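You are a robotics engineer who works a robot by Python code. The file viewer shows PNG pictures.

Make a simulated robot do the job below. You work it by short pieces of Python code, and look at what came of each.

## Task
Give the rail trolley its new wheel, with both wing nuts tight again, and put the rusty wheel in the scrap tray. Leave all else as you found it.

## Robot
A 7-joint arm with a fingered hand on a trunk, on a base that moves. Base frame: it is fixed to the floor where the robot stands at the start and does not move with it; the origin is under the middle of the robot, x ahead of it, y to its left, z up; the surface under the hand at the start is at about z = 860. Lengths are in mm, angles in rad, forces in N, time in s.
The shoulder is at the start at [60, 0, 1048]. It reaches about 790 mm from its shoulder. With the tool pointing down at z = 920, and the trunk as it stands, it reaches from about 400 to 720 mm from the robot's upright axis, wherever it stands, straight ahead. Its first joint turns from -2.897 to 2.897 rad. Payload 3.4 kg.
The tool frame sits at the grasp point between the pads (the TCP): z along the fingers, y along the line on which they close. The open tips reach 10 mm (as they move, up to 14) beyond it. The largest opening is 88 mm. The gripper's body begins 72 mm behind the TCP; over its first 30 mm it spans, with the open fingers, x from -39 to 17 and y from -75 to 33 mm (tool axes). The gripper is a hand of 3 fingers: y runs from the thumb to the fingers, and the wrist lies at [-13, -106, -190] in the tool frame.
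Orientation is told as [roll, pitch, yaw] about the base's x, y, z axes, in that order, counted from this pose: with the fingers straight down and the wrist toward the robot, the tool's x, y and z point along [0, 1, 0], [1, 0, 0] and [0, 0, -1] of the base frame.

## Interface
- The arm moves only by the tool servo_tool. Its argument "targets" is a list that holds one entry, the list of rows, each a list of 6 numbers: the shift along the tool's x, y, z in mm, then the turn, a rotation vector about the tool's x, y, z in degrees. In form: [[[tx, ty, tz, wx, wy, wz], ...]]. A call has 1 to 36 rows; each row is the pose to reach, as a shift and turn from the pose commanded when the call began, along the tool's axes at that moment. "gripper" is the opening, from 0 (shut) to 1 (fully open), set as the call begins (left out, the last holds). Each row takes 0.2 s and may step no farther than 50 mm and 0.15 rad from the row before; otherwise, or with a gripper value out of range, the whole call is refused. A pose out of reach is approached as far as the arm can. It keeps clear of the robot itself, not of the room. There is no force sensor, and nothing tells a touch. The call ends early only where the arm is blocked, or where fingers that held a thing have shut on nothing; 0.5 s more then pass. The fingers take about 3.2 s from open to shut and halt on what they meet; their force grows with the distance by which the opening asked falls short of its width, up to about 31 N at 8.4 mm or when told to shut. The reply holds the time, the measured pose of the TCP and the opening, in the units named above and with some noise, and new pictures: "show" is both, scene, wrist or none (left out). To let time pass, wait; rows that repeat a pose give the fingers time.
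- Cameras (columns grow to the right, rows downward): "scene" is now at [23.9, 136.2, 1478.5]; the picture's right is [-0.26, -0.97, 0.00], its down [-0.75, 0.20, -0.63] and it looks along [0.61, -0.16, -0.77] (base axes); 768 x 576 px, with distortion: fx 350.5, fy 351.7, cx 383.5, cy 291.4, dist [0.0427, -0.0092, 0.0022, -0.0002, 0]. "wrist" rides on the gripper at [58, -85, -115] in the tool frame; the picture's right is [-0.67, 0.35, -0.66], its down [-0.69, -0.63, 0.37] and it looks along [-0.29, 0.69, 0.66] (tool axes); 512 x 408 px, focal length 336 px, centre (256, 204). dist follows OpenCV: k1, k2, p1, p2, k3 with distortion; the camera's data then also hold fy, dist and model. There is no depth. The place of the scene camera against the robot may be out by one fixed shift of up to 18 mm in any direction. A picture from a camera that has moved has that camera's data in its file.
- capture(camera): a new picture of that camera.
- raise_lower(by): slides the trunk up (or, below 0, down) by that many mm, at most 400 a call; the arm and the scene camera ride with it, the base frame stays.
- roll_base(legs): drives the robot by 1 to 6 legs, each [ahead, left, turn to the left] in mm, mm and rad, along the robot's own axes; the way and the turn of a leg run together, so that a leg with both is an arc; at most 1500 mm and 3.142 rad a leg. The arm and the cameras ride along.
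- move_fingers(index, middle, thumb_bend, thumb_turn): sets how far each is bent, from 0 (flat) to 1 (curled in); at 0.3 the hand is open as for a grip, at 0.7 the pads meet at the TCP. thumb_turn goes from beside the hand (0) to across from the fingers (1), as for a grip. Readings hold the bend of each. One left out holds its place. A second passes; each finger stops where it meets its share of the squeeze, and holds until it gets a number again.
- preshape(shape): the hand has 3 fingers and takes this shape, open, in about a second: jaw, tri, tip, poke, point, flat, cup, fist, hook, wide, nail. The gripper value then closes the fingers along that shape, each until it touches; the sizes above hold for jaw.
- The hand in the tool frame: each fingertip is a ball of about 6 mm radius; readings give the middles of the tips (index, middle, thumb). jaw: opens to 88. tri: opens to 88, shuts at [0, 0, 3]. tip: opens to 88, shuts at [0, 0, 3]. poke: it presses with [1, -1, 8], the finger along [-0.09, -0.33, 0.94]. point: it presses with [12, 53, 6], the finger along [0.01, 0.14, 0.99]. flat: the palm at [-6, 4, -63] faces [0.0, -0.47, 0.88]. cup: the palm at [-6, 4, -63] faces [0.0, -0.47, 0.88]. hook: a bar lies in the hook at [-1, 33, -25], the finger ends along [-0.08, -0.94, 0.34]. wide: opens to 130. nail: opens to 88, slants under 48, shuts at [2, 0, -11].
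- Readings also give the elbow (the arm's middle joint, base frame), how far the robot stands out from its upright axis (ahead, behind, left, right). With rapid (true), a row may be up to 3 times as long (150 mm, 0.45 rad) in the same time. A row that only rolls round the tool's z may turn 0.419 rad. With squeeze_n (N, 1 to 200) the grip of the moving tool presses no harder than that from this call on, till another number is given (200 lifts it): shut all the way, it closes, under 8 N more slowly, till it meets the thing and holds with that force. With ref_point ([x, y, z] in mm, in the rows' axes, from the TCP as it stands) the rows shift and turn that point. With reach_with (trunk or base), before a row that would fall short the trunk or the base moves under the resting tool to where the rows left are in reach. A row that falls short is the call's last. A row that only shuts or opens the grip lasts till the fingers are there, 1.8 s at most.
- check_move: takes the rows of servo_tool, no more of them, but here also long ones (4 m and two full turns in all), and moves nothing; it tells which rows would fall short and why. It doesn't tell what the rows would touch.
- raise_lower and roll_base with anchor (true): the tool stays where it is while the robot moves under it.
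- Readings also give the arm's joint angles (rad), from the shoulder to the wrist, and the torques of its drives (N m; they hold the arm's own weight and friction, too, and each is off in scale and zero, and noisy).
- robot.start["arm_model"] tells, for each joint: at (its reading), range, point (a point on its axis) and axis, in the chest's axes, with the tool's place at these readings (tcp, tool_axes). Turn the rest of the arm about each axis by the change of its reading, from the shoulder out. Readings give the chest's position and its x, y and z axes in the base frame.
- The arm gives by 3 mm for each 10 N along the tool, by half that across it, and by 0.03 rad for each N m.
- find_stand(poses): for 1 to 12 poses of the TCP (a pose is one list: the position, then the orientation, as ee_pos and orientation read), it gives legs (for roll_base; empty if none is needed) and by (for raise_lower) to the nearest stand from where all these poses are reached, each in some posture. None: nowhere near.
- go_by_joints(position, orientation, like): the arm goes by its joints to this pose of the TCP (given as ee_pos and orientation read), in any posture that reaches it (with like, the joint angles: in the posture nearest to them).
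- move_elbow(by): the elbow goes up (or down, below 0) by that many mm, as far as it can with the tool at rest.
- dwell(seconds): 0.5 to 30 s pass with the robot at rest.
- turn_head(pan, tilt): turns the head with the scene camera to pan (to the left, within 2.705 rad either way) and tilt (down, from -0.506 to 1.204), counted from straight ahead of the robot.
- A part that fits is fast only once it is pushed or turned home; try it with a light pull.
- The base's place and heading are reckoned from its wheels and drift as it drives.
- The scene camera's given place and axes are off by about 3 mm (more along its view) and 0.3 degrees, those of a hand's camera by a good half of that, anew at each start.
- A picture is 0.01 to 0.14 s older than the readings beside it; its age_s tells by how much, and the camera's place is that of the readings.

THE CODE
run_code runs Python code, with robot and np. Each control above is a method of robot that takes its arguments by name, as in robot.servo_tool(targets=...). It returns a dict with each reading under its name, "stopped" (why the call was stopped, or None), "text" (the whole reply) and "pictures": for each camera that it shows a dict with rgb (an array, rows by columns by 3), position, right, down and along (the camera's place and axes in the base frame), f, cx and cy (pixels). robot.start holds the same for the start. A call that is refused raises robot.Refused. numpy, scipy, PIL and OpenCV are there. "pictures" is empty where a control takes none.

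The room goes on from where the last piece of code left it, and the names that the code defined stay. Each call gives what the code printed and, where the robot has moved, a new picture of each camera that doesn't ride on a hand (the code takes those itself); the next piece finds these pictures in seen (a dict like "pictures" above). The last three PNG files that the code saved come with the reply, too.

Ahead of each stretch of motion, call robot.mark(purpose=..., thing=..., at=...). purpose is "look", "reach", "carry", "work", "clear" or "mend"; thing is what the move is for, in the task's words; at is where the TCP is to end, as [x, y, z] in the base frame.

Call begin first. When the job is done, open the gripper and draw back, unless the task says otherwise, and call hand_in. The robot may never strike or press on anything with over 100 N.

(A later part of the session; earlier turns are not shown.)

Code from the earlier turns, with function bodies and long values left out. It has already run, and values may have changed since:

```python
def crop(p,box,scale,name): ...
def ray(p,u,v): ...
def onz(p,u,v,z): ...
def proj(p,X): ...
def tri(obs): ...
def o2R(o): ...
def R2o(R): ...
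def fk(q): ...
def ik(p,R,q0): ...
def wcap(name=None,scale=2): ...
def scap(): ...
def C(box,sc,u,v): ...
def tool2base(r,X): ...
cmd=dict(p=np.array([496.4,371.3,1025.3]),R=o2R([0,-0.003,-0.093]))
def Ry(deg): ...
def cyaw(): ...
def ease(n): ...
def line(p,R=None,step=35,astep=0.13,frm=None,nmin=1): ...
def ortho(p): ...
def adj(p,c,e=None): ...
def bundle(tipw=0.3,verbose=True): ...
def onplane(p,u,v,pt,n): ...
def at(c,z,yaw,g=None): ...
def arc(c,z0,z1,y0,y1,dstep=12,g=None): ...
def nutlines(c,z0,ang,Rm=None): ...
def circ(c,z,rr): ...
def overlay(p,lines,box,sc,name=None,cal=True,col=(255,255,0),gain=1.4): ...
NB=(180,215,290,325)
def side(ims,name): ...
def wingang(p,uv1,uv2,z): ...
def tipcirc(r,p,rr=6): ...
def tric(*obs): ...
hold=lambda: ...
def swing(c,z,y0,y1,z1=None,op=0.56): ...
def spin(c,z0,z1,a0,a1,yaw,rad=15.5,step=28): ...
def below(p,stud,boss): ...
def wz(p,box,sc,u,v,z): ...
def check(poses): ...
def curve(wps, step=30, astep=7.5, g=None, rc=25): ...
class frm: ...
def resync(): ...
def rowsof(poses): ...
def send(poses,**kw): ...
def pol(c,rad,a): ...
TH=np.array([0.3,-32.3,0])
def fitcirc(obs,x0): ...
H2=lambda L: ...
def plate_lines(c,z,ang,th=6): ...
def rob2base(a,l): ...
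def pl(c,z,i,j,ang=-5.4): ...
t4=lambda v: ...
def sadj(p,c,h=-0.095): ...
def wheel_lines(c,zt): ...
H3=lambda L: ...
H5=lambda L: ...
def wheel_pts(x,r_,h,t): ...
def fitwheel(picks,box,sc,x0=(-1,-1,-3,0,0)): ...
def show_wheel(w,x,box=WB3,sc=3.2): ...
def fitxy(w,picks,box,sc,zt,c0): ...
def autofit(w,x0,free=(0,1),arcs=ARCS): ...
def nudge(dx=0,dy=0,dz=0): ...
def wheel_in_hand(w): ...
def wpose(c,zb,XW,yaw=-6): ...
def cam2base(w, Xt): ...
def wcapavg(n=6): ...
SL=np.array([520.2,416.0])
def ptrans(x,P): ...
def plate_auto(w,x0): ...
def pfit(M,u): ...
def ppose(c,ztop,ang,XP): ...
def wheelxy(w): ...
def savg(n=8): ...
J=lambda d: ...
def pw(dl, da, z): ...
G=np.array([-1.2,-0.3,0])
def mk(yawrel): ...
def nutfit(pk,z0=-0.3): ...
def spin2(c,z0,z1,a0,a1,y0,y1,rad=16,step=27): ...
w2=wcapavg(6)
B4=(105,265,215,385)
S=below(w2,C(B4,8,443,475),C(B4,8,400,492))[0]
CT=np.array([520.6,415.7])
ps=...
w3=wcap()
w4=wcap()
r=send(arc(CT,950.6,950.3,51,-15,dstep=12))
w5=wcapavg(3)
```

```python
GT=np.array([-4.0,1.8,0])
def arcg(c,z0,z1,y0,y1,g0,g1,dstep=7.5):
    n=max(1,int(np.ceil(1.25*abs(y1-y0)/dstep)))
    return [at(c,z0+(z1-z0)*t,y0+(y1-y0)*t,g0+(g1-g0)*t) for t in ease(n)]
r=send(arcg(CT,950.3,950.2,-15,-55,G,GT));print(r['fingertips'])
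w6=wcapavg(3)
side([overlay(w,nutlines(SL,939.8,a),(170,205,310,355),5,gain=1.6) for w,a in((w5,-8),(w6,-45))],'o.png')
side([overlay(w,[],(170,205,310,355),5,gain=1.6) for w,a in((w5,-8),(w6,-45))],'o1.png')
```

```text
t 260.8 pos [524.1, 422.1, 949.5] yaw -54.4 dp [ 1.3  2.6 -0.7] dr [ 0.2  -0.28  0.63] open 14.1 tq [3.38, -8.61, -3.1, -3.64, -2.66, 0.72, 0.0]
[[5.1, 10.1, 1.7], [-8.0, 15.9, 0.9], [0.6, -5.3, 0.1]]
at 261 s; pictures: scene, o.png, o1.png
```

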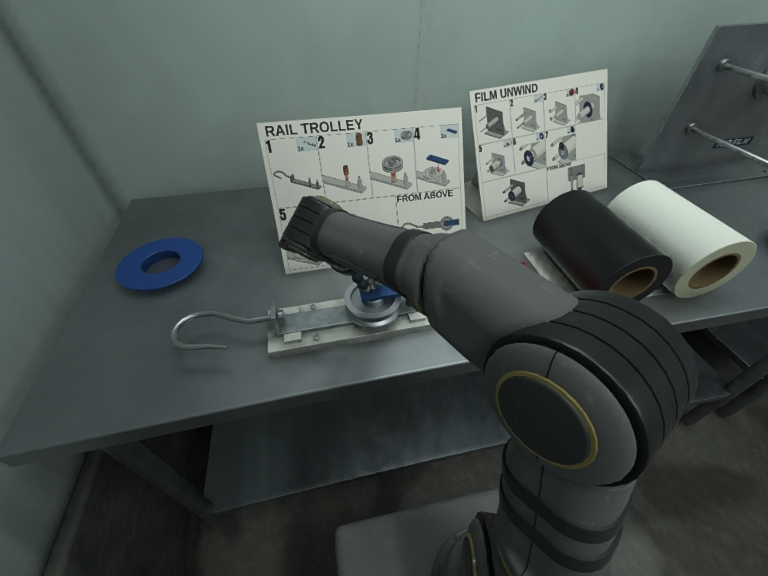

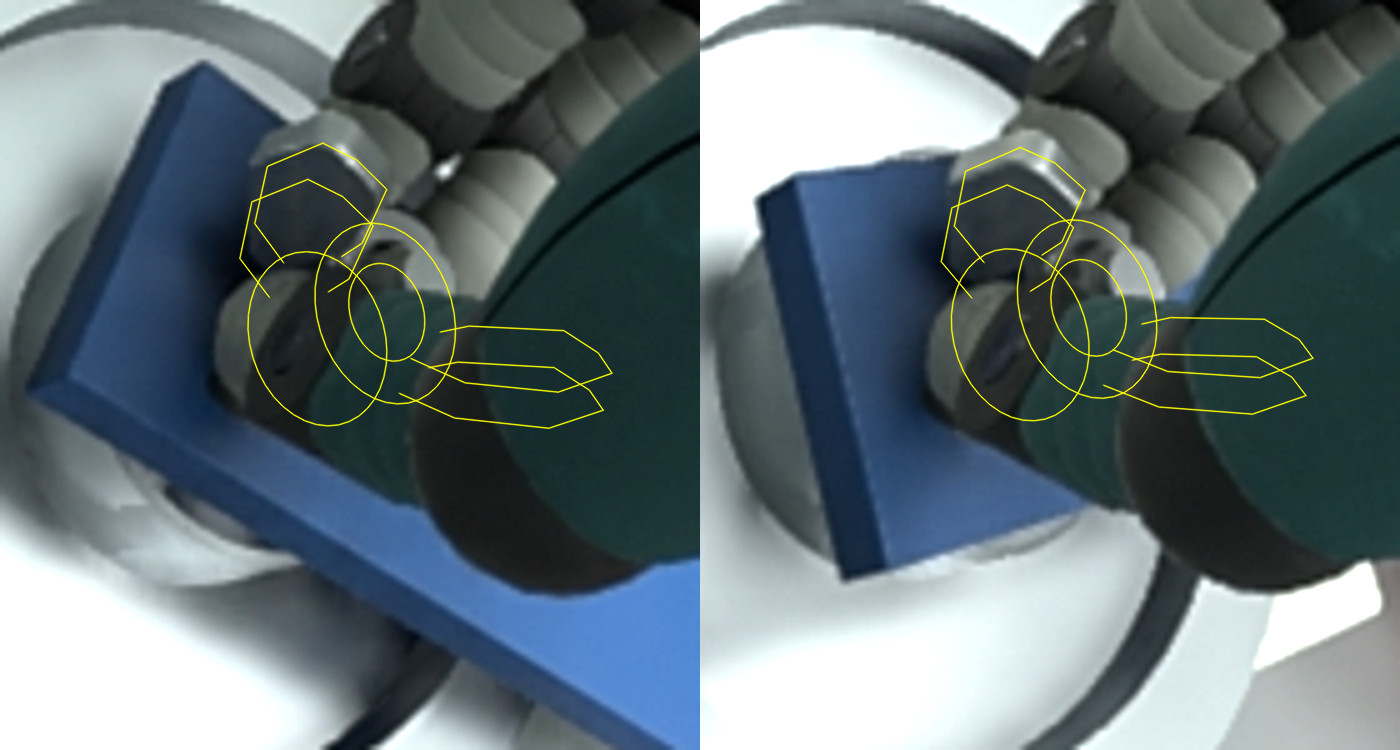

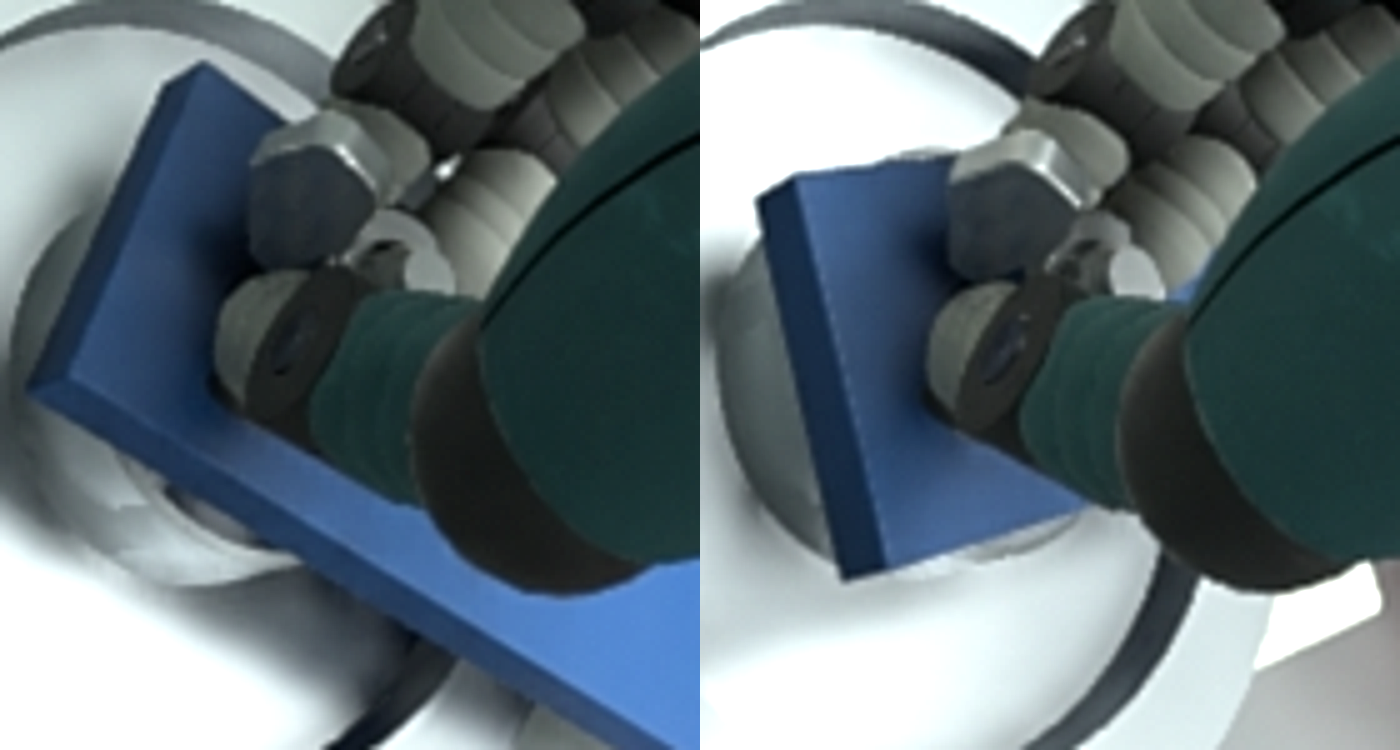

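```python
GT2=np.array([-5.8,2.6,0])
r=send(arcg(CT,950.2,950.0,-55,-100,GT,GT2));print(r['fingertips'])
w7=wcapavg(3)
side([overlay(w,[],(170,205,310,355),5,gain=1.6) for w in(w6,w7)],'o1.png')
print(r['text'])
```

```text
t 262.9 pos [527.3, 420.7, 949.7] yaw -99.4 dp [ 0.5  3.4 -0.3] dr [-0.02 -0.11  0.65] open 14.5 tq [2.97, -12.11, -1.61, -2.59, -1.85, 0.88, 0.1]
[[5.1, 10.1, 1.7], [-7.3, 17.3, 1.0], [0.6, -5.3, 0.1]]
time_s: 262.9
ee_pos: [527.3, 420.7, 949.7]
orientation: [0.002, 0.0, -1.734]
opening: 14.5
shape: jaw
bend: [0.7, 0.62, 0.69, 1.0]
fingertips: [[5.1, 10.1, 1.7], [-7.3, 17.3, 1.0], [0.6, -5.3, 0.1]]
joint angles: [0.058, 0.539, 0.691, 1.306, -0.843, 1.817, 2.218]
joint torques: [2.97, -12.11, -1.61, -2.59, -1.85, 0.88, 0.1]
elbow: [253.6, 383.6, 1156.3]
joints allow a turn about the tool's z of: [0.349, -4.014]
trunk travel left (down, up): [-420.0, 170.0]
robot x, y, heading: [39.6, 394.7, -0.108]
stands out: [568.0, 245.0, 263.0, 262.0]
chest position: [36.1, 393.0, 947.4]
chest axes: [[0.9944, -0.106, 0.0001], [0.106, 0.9944, -0.0018], [0.0001, 0.0018, 1.0]]
head pan, tilt: [-0.201, 0.799]
at 263 s; pictures: scene, o1.png
```

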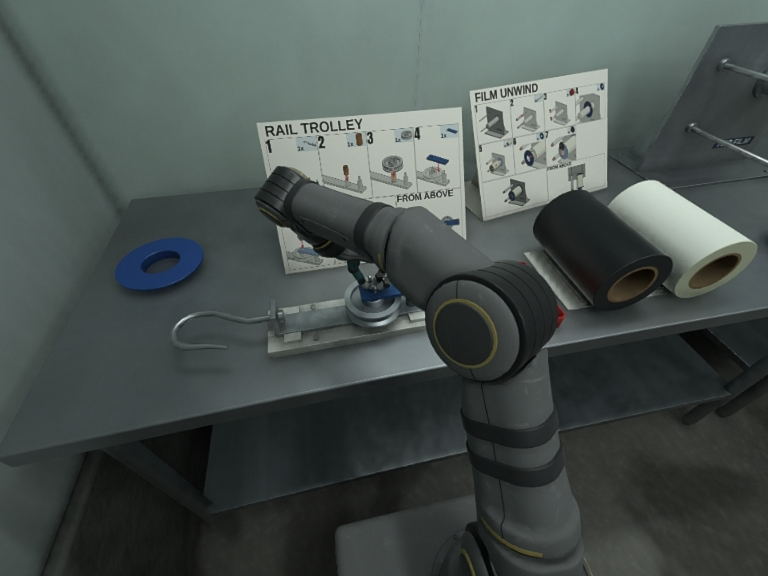

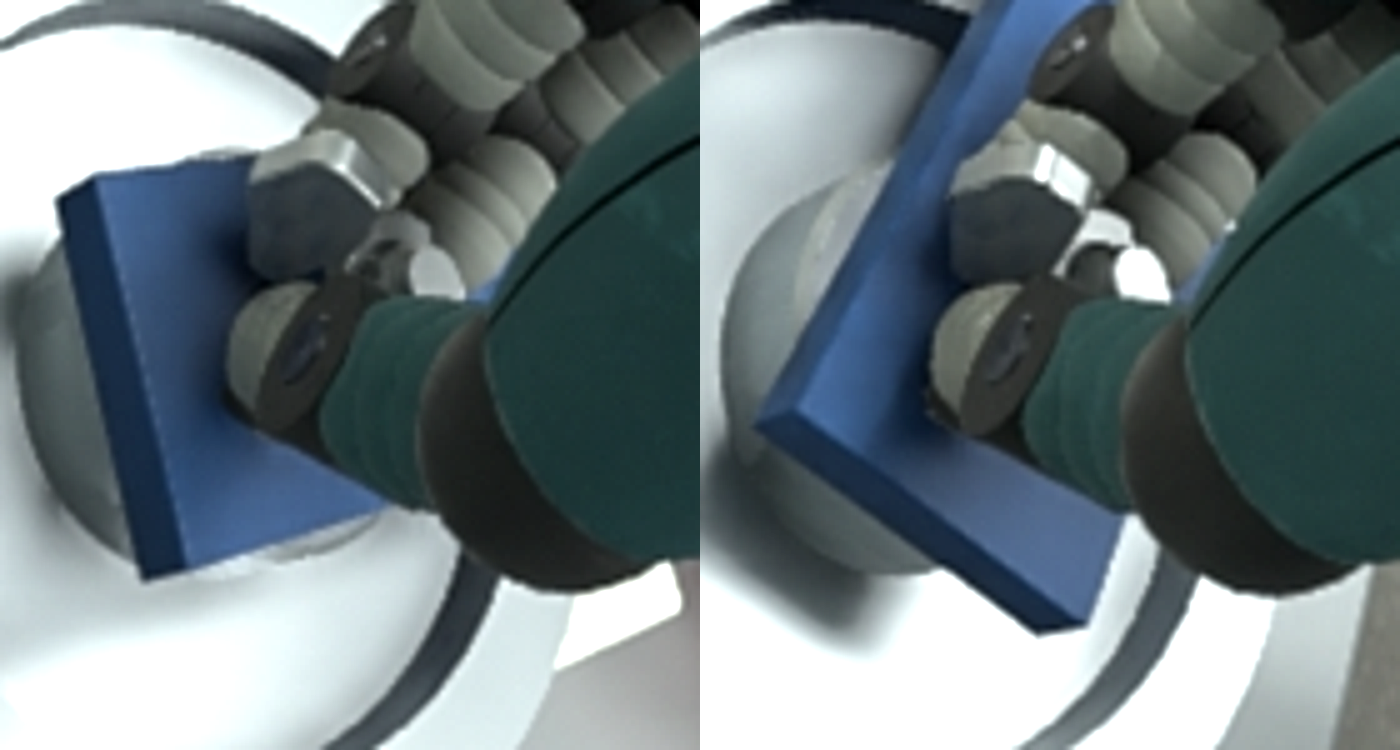

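```python
GT3=np.array([-6.0,4.0,0])
r=send(arcg(CT,950.0,950.0,-100,-117,GT2,GT3));print(r['fingertips'])
w8=wcapavg(4)
side([overlay(w,[],(170,205,310,355),5,gain=1.6) for w in(w7,w8)],'o1.png')
print(r['text'])
```

```text
t 264.0 pos [529.0, 416.2, 948.7] yaw -116.7 dp [ 1.2 -0.3 -1.3] dr [-0.23 -0.2   0.35] open 11.5 tq [0.5, -14.09, 1.4, -1.57, 0.55, 0.89, -0.09]
[[4.2, 9.3, 1.2], [-8.8, 14.7, 1.4], [3.6, -1.4, 1.4]]
time_s: 264.0
ee_pos: [529.0, 416.2, 948.7]
orientation: [0.005, -0.002, -2.036]
opening: 11.5
shape: jaw
bend: [0.7, 0.64, 0.72, 1.0]
fingertips: [[4.2, 9.3, 1.2], [-8.8, 14.7, 1.4], [3.6, -1.4, 1.4]]
joint angles: [-0.016, 0.656, 0.616, 1.107, -0.777, 1.986, 2.424]
joint torques: [0.5, -14.09, 1.4, -1.57, 0.55, 0.89, -0.09]
elbow: [279.9, 389.6, 1135.8]
joints allow a turn about the tool's z of: [0.175, -4.363]
trunk travel left (down, up): [-420.0, 170.0]
robot x, y, heading: [39.6, 394.6, -0.108]
stands out: [598.0, 245.0, 263.0, 262.0]
chest position: [37.7, 393.2, 946.7]
chest axes: [[0.9943, -0.1062, -0.0005], [0.1062, 0.9943, -0.0009], [0.0006, 0.0008, 1.0]]
head pan, tilt: [-0.201, 0.799]
at 264 s; pictures: scene, o1.png
```

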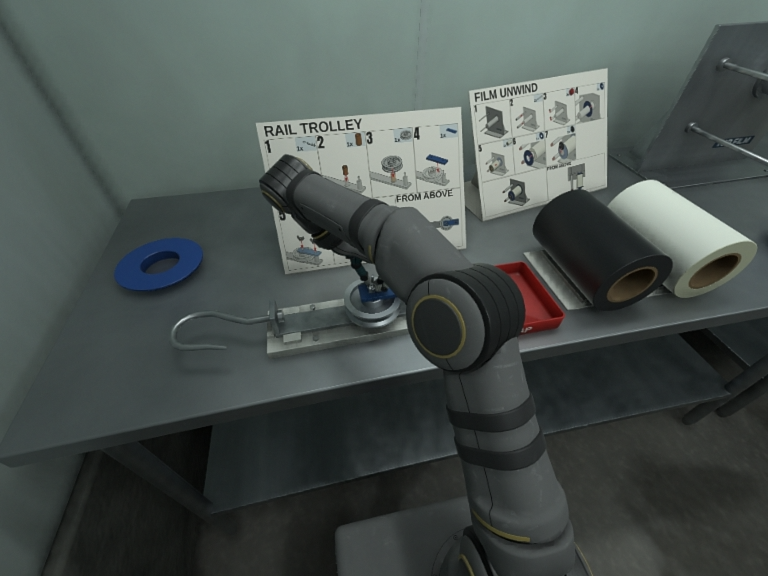

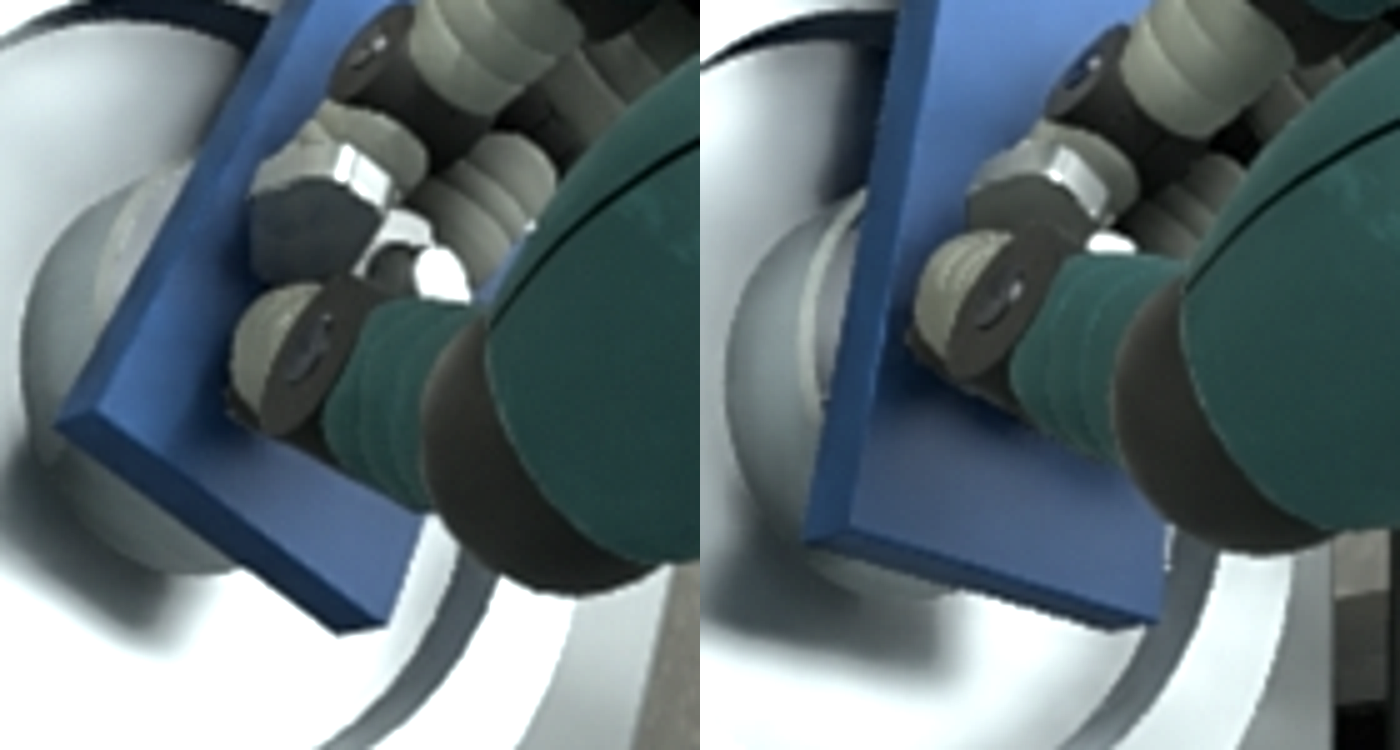

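```python
robot.mark(purpose='reach',thing='left wing nut',at=[*CT,950.3])
r=send(hold(),gripper=0.56,quiet=True)
w9=wcapavg(5)
overlay(w9,[],NB,8,'o1.png',gain=1.5)
side([overlay(w9,nutlines(SL+[0.5,0],939.6,a),NB,4.5,gain=1.5) for a in (-95,-105,-115)],'o.png')
```

```text
at 266 s; pictures: scene, o1.png, o.png
```

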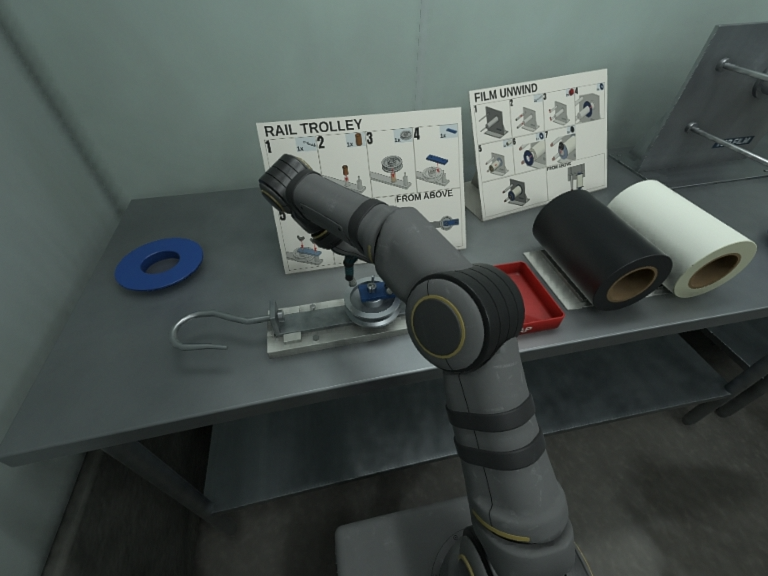

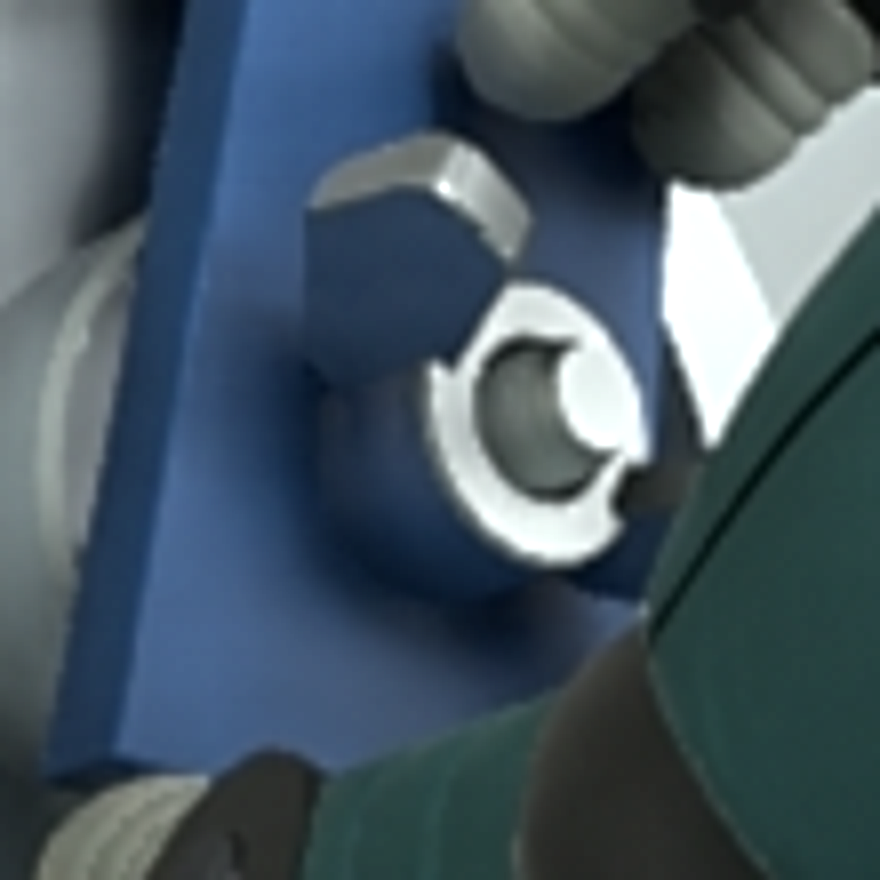

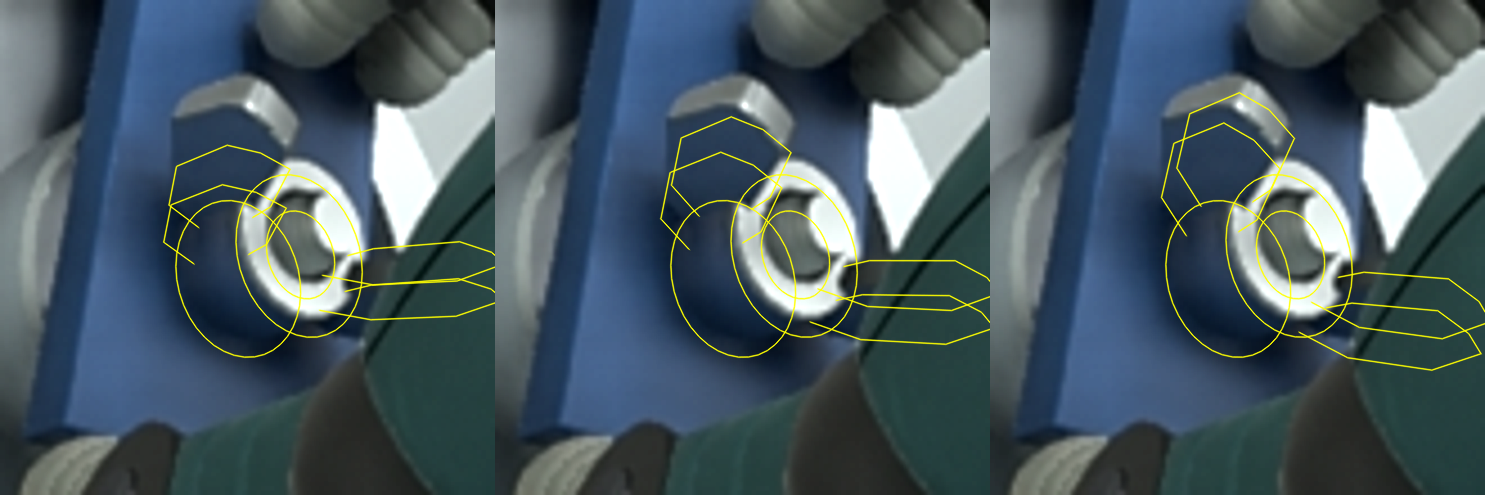

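```python
print(below(w9,C(NB,8,598,392),C(NB,8,545,418)))
ps=[at(CT,951,-112,G)]+arc(CT,951,951,-112,68,dstep=20)+[at(CT,950.2,72,np.array([-2.5,1.0,0]))]
r=send(ps)
w10=wcapavg(5)
overlay(w10,[],NB,8,'o1.png',gain=2.0)
side([overlay(w10,nutlines(SL,939.6,a),NB,4.5,gain=2.0) for a in (65,70,75)],'o.png')
```

```text
(array([520.6, 413.8, 955.4]), array([4.9]), array([-0.22, -0.57]))
would fall short: row 13, 14 (row 13: joint 6 at its end (1 is at the shoulder); short by 1.0 mm and 2.705 rad; another posture of the arm reaches the last pose; with reach_with the robot looks for a place from which the rows are in reach)
fingertips at the last pose, as now bent (base frame): [[522.0, 446.0, 947.0], [538.0, 448.0, 947.0], [508.0, 385.0, 947.0]]
Traceback (most recent call last):
  File "code125", line 3, in <module>
    r=send(ps)
  File "code35", line 23, in send
    if 'every row is in reach' not in t: print(t); raise RuntimeError('not sent')
                                                   ^^^^^^^^^^^^^^^^^^^^^^^^^^^^^^
RuntimeError: not sent
at 266 s; pictures: scene
```

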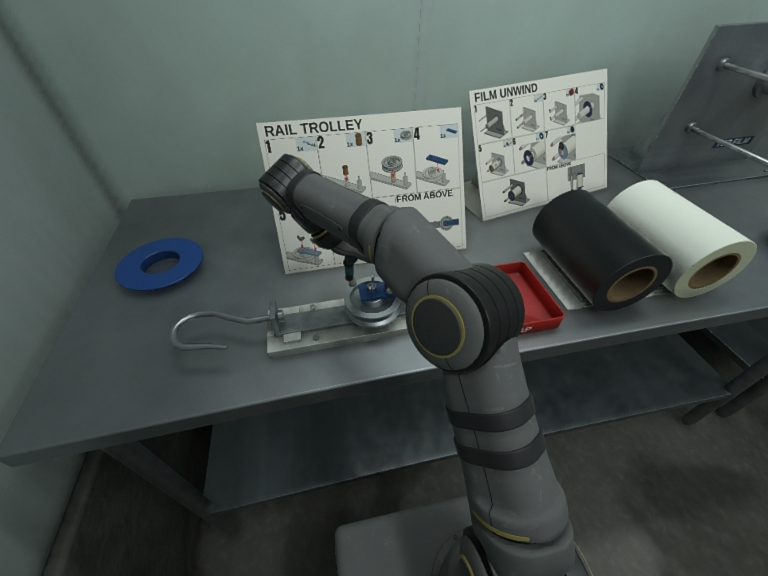

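```python
ps=[at(CT,951,-112,G)]+arc(CT,951,951,-112,58,dstep=20)+[at(CT,950.2,62,np.array([-2.5,1.0,0]))]
r=send(ps)
w10=wcapavg(5)
overlay(w10,[],NB,8,'o1.png',gain=2.0)
side([overlay(w10,nutlines(SL,939.6,a),NB,4.5,gain=2.0) for a in (65,70,75)],'o.png')
```

```text
t 269.5 pos [518.3, 415.0, 950.9] yaw 62.0 dp [ 0.4 -1.   0.7] dr [-0.21 -0.15 -0.01] open 50.2 tq [-0.01, -8.95, 0.41, -3.1, 0.13, -0.13, 0.0]
at 269 s; pictures: scene, o1.png, o.png
```

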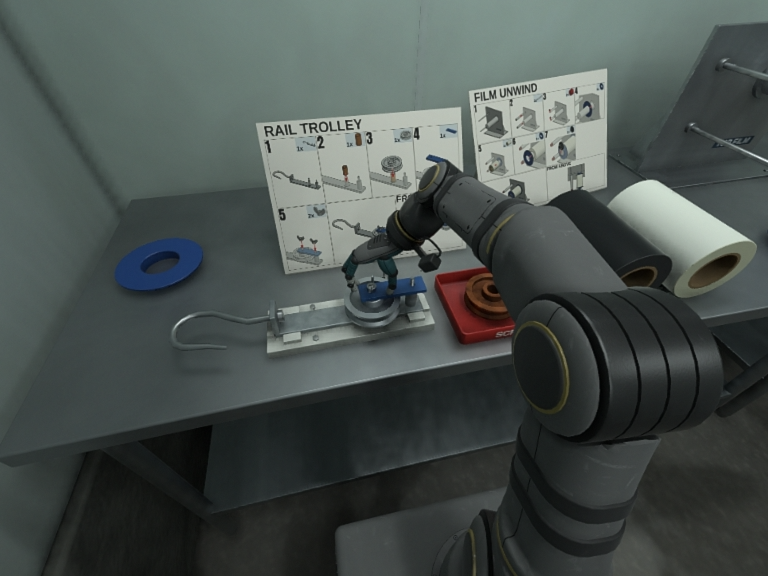

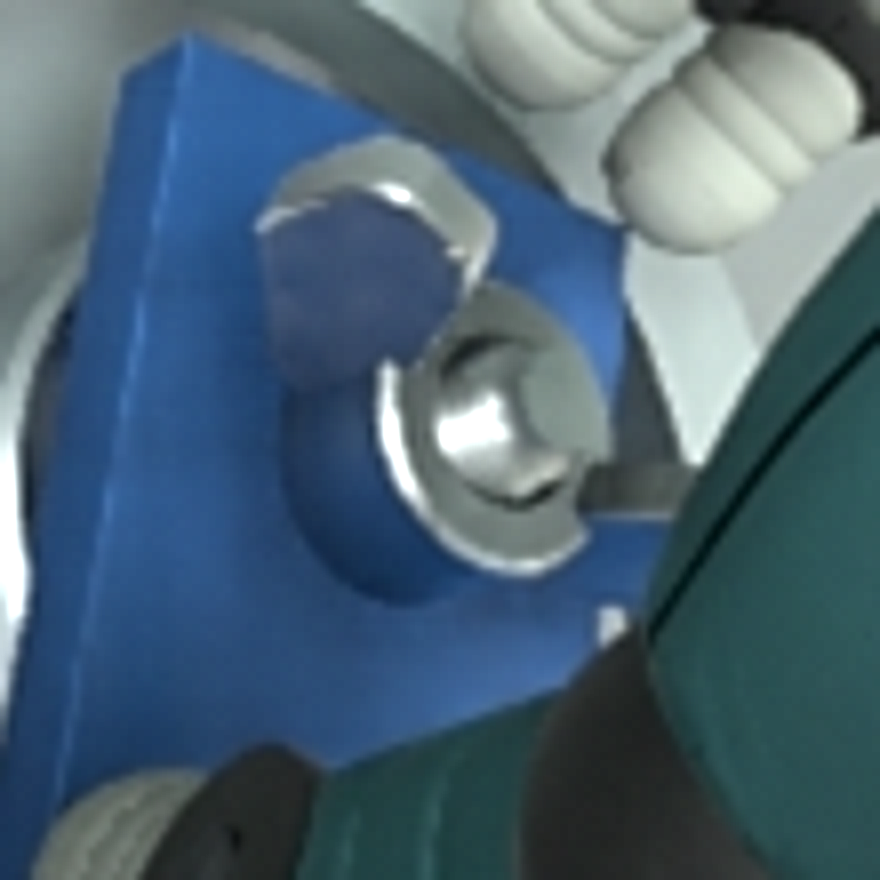

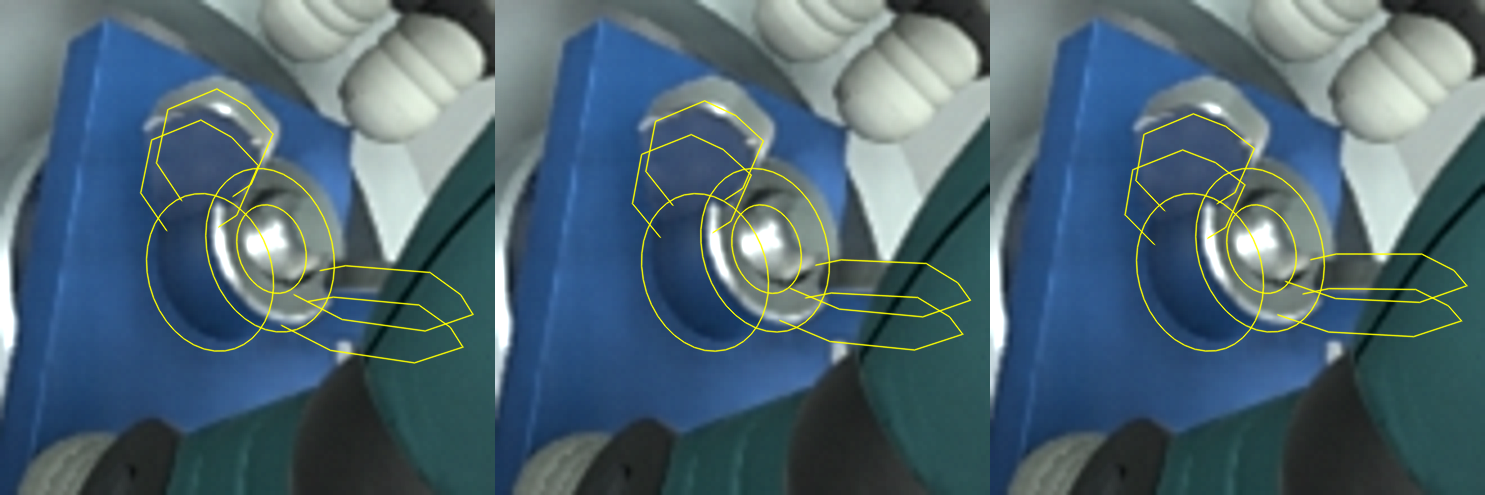

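```python
GA=np.array([-2.5,1.0,0]);GB=np.array([-3.5,3.0,0])
robot.mark(purpose='work',thing='left wing nut',at=[*CT,950.0])
r=send(hold(),gripper=0,squeeze_n=30);print(r['fingertips'])
w11=wcapavg(3)
r=send(arcg(CT,950.2,950.0,62,10,GA,GB));print(r['fingertips'])
w12=wcapavg(3)
side([overlay(w,[],(170,205,310,355),5,gain=1.7) for w in(w11,w12)],'o1.png')
```

```text
t 272.9 pos [516.7, 415.4, 949.3] yaw 61.9 dp [-1.2 -0.6 -0.9] dr [-0.08 -0.02 -0.12] open 12.0 tq [-0.35, -11.0, 1.28, -3.54, 1.22, -0.55, -0.03]
[[7.4, 11.1, 2.6], [-9.2, 14.4, 1.8], [9.0, 0.3, -1.1]]
t 275.4 pos [513.8, 421.9, 950.2] yaw 10.6 dp [-3.2  3.3  0.2] dr [-0.04 -0.12  0.6 ] open 10.7 tq [3.65, -4.7, -3.63, -4.19, -1.31, -2.02, -0.04]
[[4.5, 9.4, 1.6], [-8.0, 18.6, 2.2], [1.7, -1.2, 0.9]]
at 275 s; pictures: scene, o1.png
```

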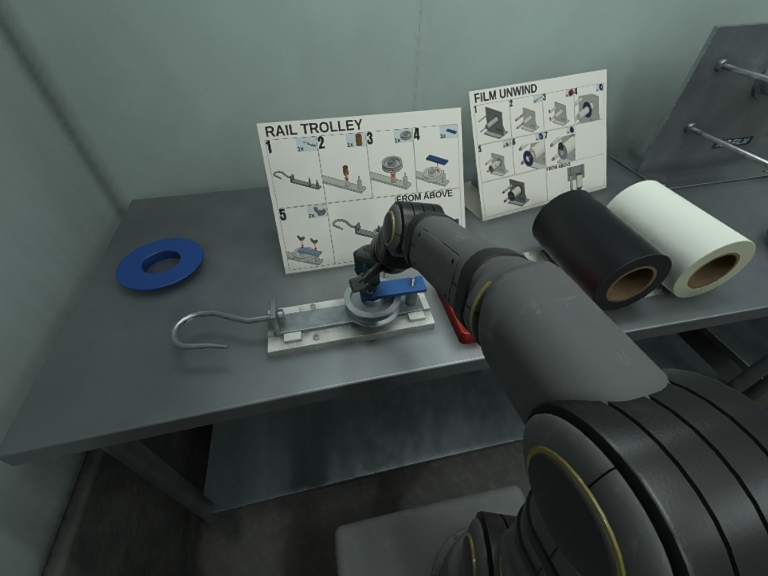

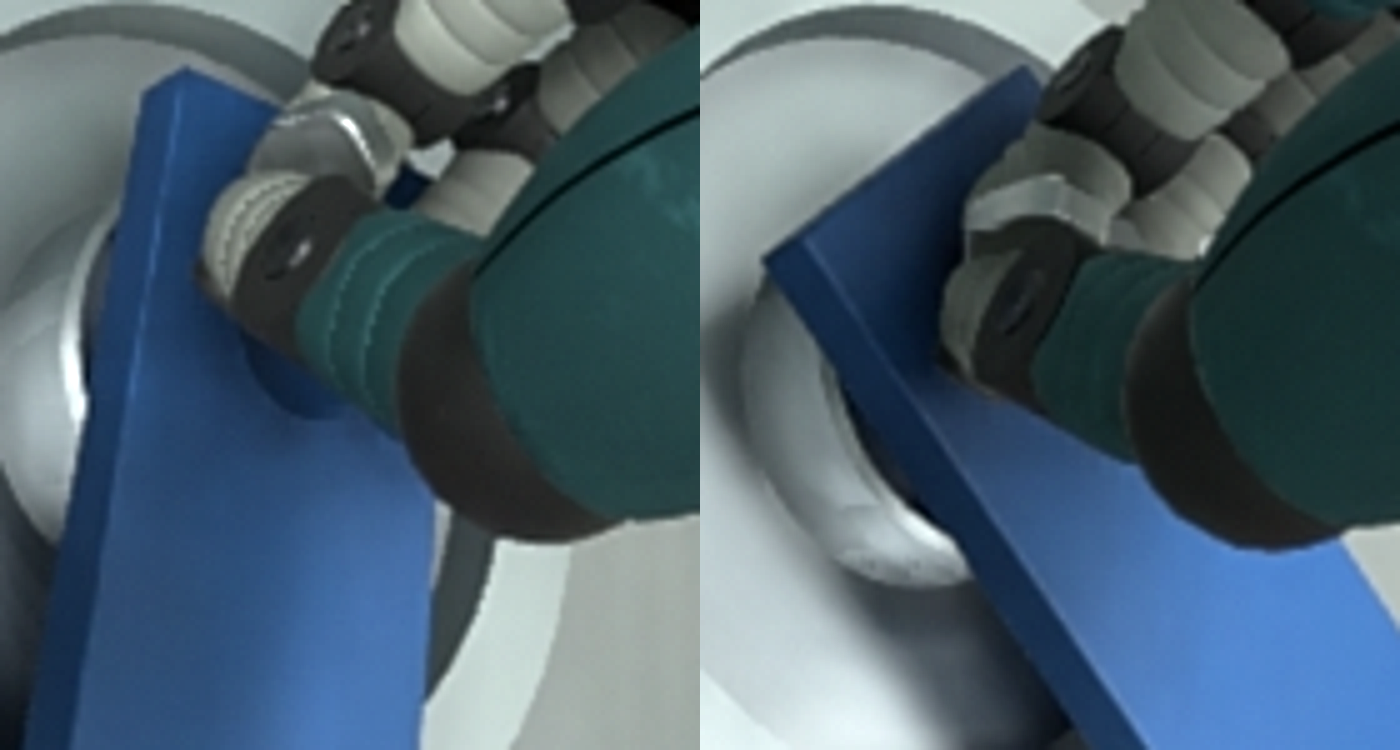

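```python
B5=(205,215,275,285)
side([overlay(w12,nutlines(SL,940.6,a),B5,5,gain=2.5) for a in (20,28,36,44)],'o.png')
overlay(w12,[],B5,12,'o1.png',gain=2.5)
```

```text
at 275 s; pictures: o.png, o1.png
```

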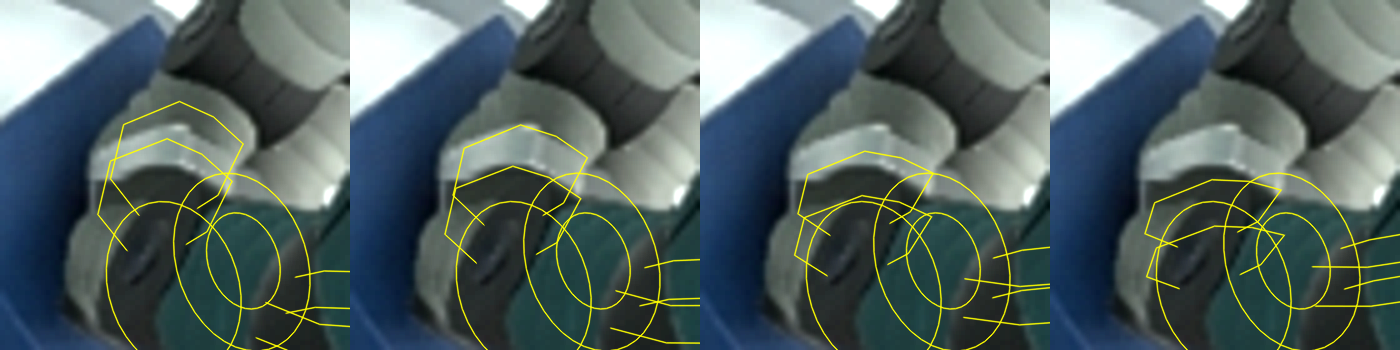

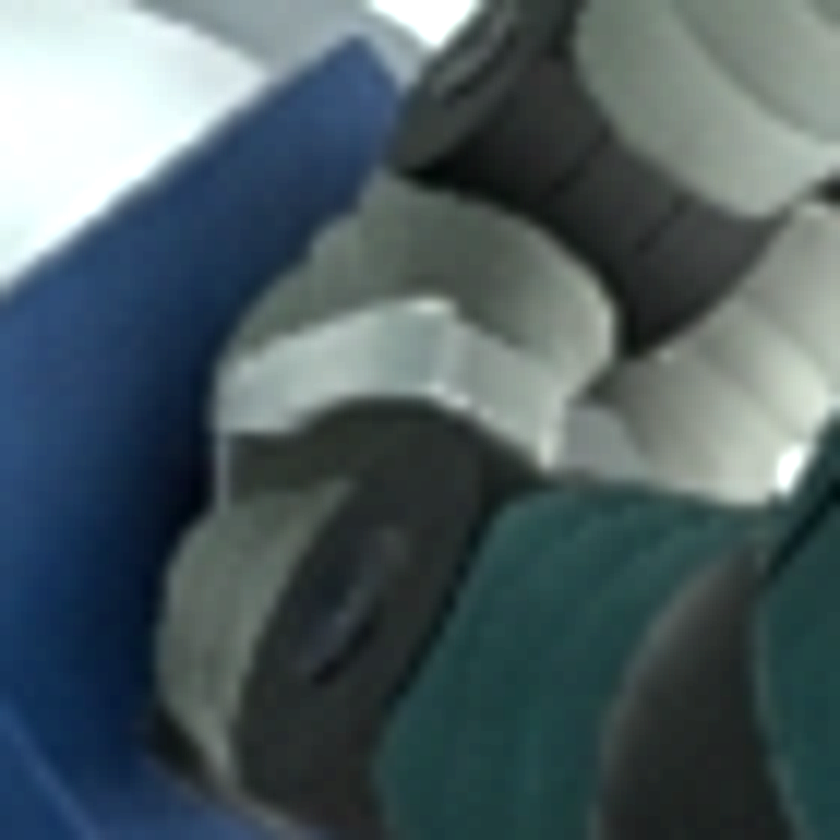

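```python
GC=np.array([-4.5,4.5,0])
r=send(arcg(CT,950.0,950.0,10,-25,GB,GC));print(r['fingertips'])
w13=wcapavg(3)
side([overlay(w,[],(170,205,310,355),5,gain=1.7) for w in(w12,w13)],'o1.png')
side([overlay(w13,nutlines(SL,940.6,a),B5,5,gain=2.0) for a in (-12,-4,4,12)],'o.png')
```

```text
t 277.2 pos [515.4, 424.5, 951.1] yaw -24.6 dp [-3.   2.8  1.1] dr [ 0.04 -0.33  0.42] open 10.7 tq [3.79, -5.2, -3.91, -3.83, -1.82, -0.95, 0.17]
[[5.8, 4.1, 0.2], [-9.3, 19.1, 1.7], [-0.7, -2.0, 0.5]]
at 277 s; pictures: scene, o1.png, o.png
```

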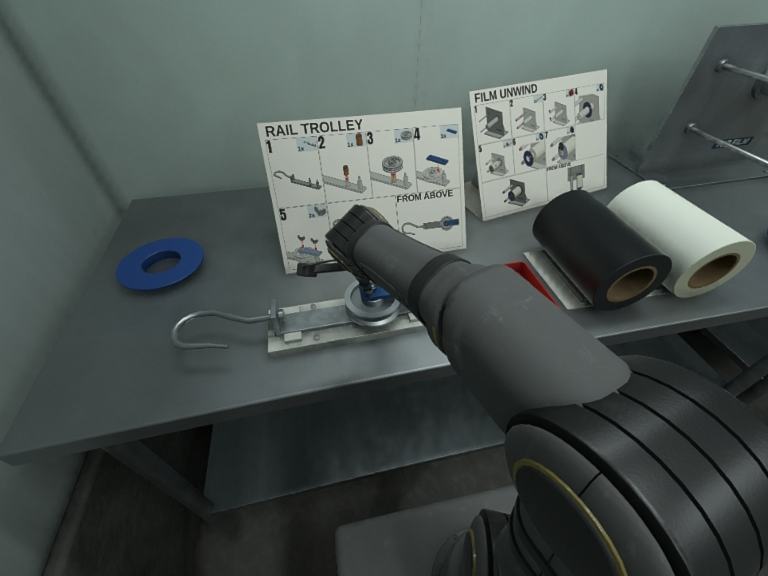

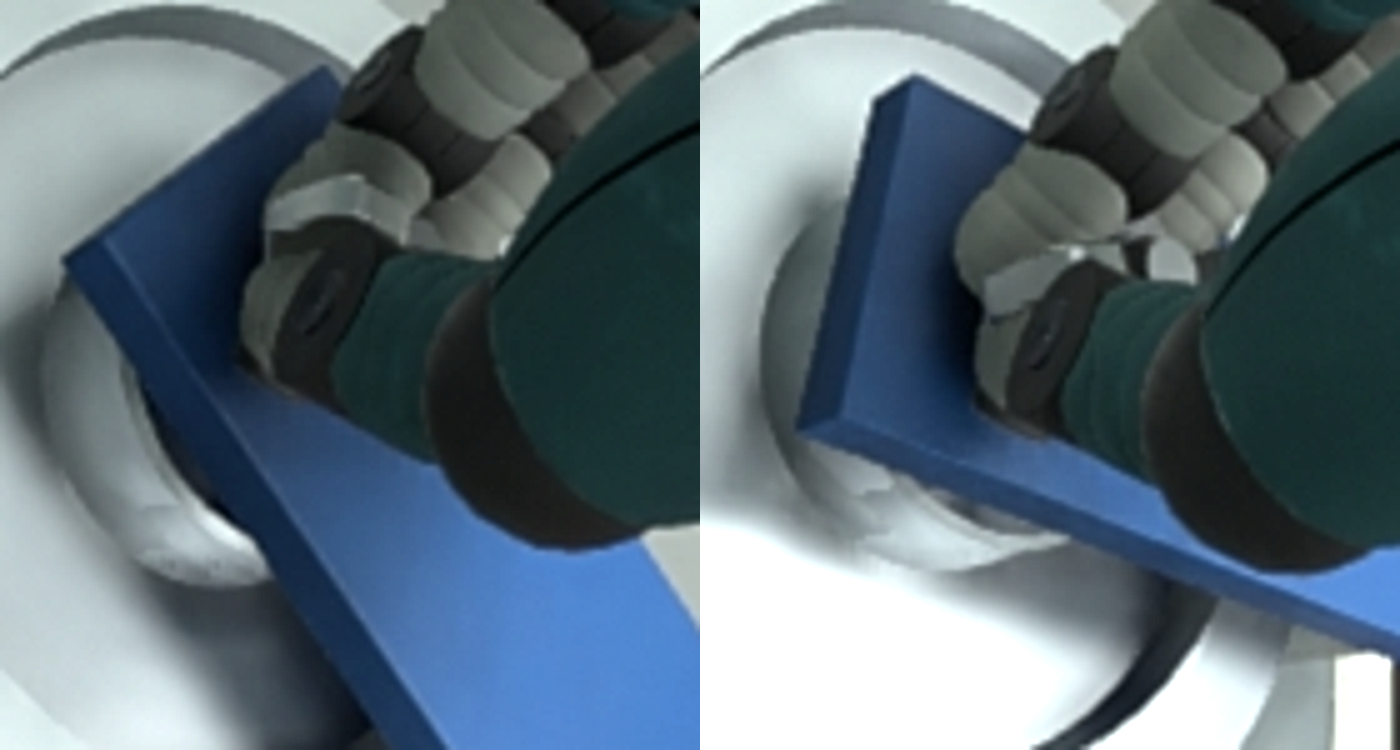

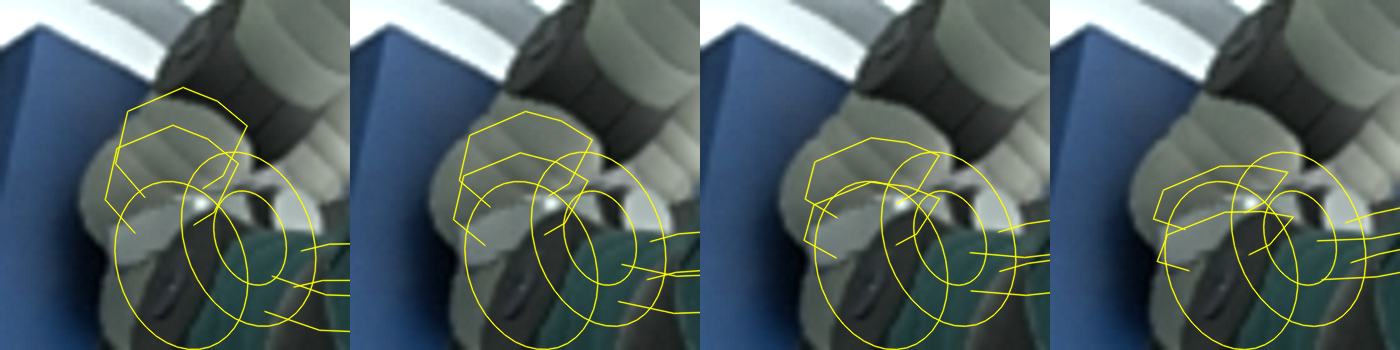

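```python
GD=np.array([-5.0,6.0,0])
r=send(arcg(CT,950.0,950.3,-25,-45,GC,GD,dstep=5));print(r['fingertips'])
w14=wcapavg(3)
side([overlay(w,[],(170,205,310,355),5,gain=1.7) for w in(w13,w14)],'o1.png')
side([overlay(w14,nutlines(SL,940.6,a),(205,225,275,295),5,gain=2.0) for a in (-4,4,12,20)],'o.png')
```

```text
t 279.1 pos [518.6, 427.5, 950.8] yaw -44.0 dp [-1.3  4.   0.5] dr [-0.08 -0.24  1.  ] open 11.6 tq [4.98, -7.65, -4.81, -3.13, -2.41, 0.63, 0.19]
[[5.2, 3.6, -0.7], [-7.6, 21.6, 2.6], [-3.5, -2.3, 0.2]]
at 279 s; pictures: scene, o1.png, o.png
```

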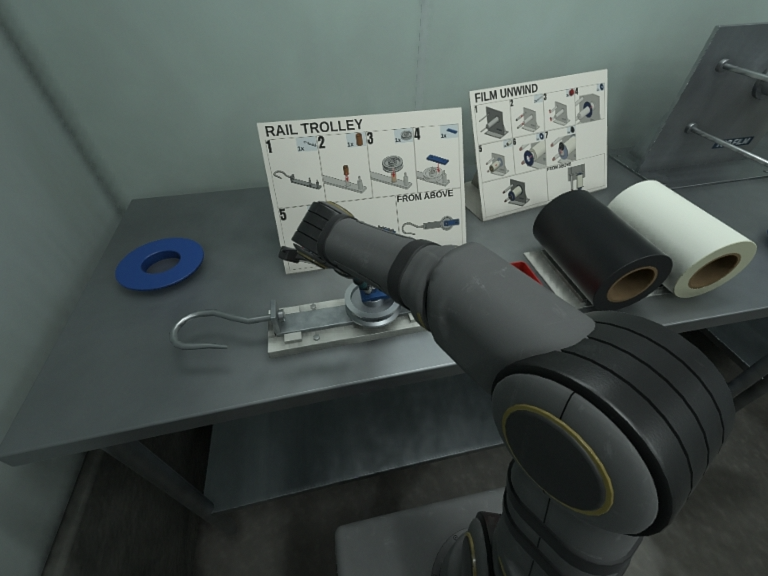

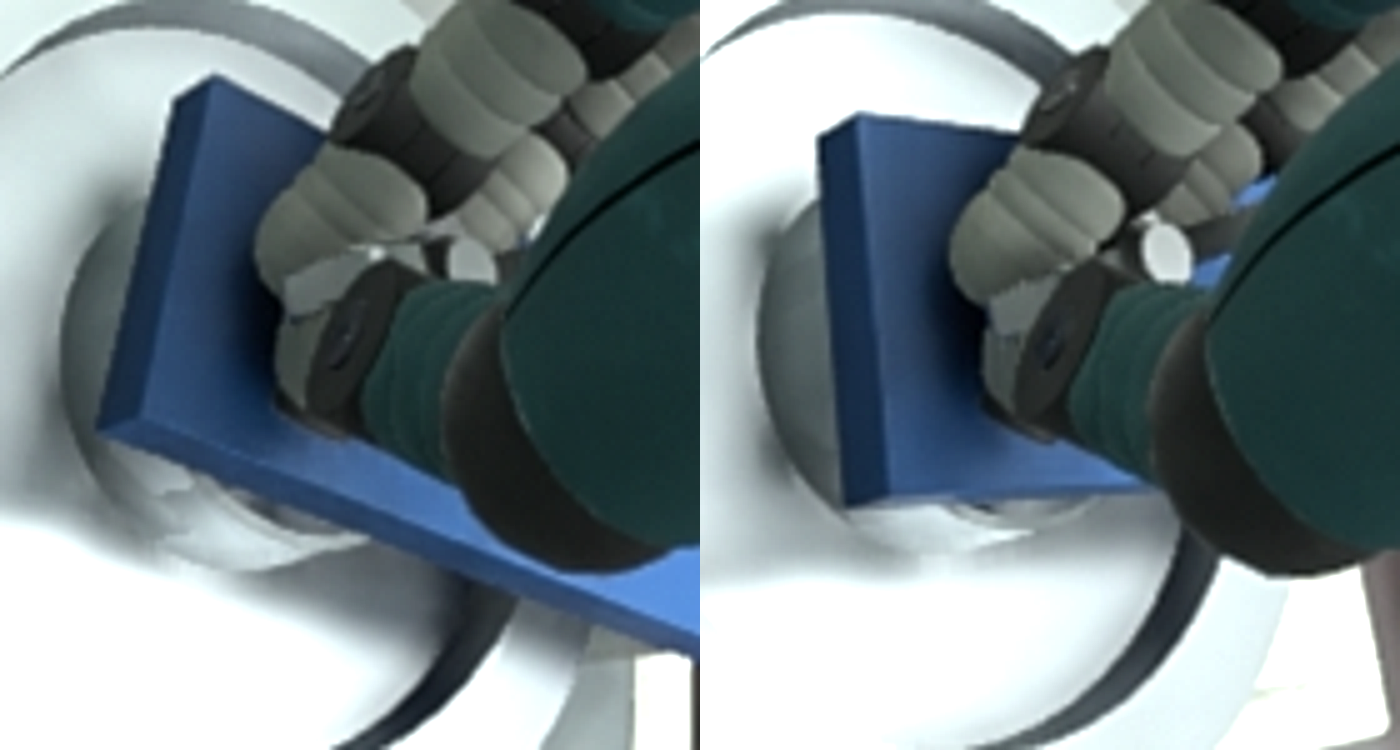

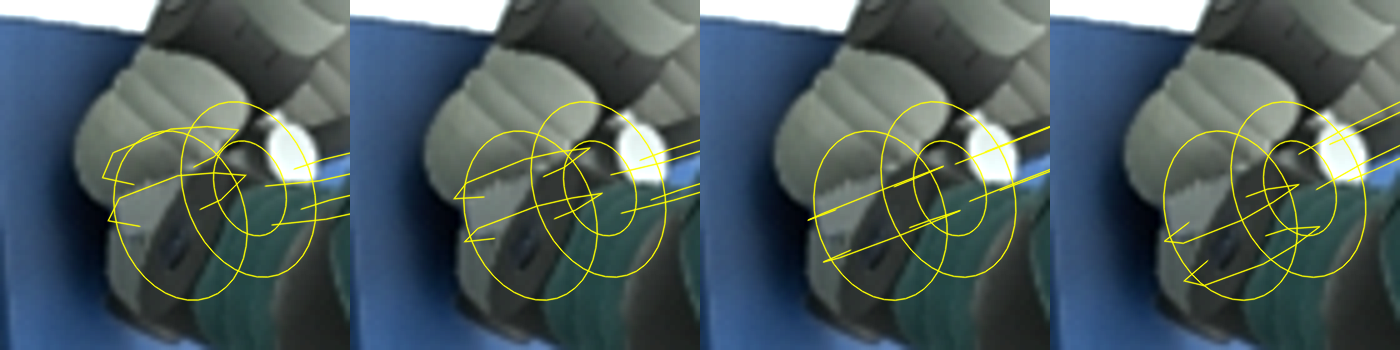

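```python
robot.mark(purpose='reach',thing='left wing nut',at=[*CT,957])
r=send(hold(),gripper=0.56,quiet=True)
r=send(arcg(CT,950.3,957.0,-45,8,GD,np.array([-14.5,-16.0,0])))
w15=wcapavg(5)
crop(w15,(0,0,512,408),2,'w1.png')
print(r['fingertips'])
```

```text
t 284.3 pos [533.0, 433.1, 956.0] yaw 8.0 dp [-1.4  0.8 -1. ] dr [ 0.31 -0.13  0.02] open 48.7 tq [-0.2, -7.91, 0.2, -3.21, -0.07, -0.49, 0.02]
[[4.7, 30.8, 2.6], [-9.5, 31.0, 3.3], [0.4, -30.6, 1.4]]
at 284 s; pictures: scene, w1.png
```

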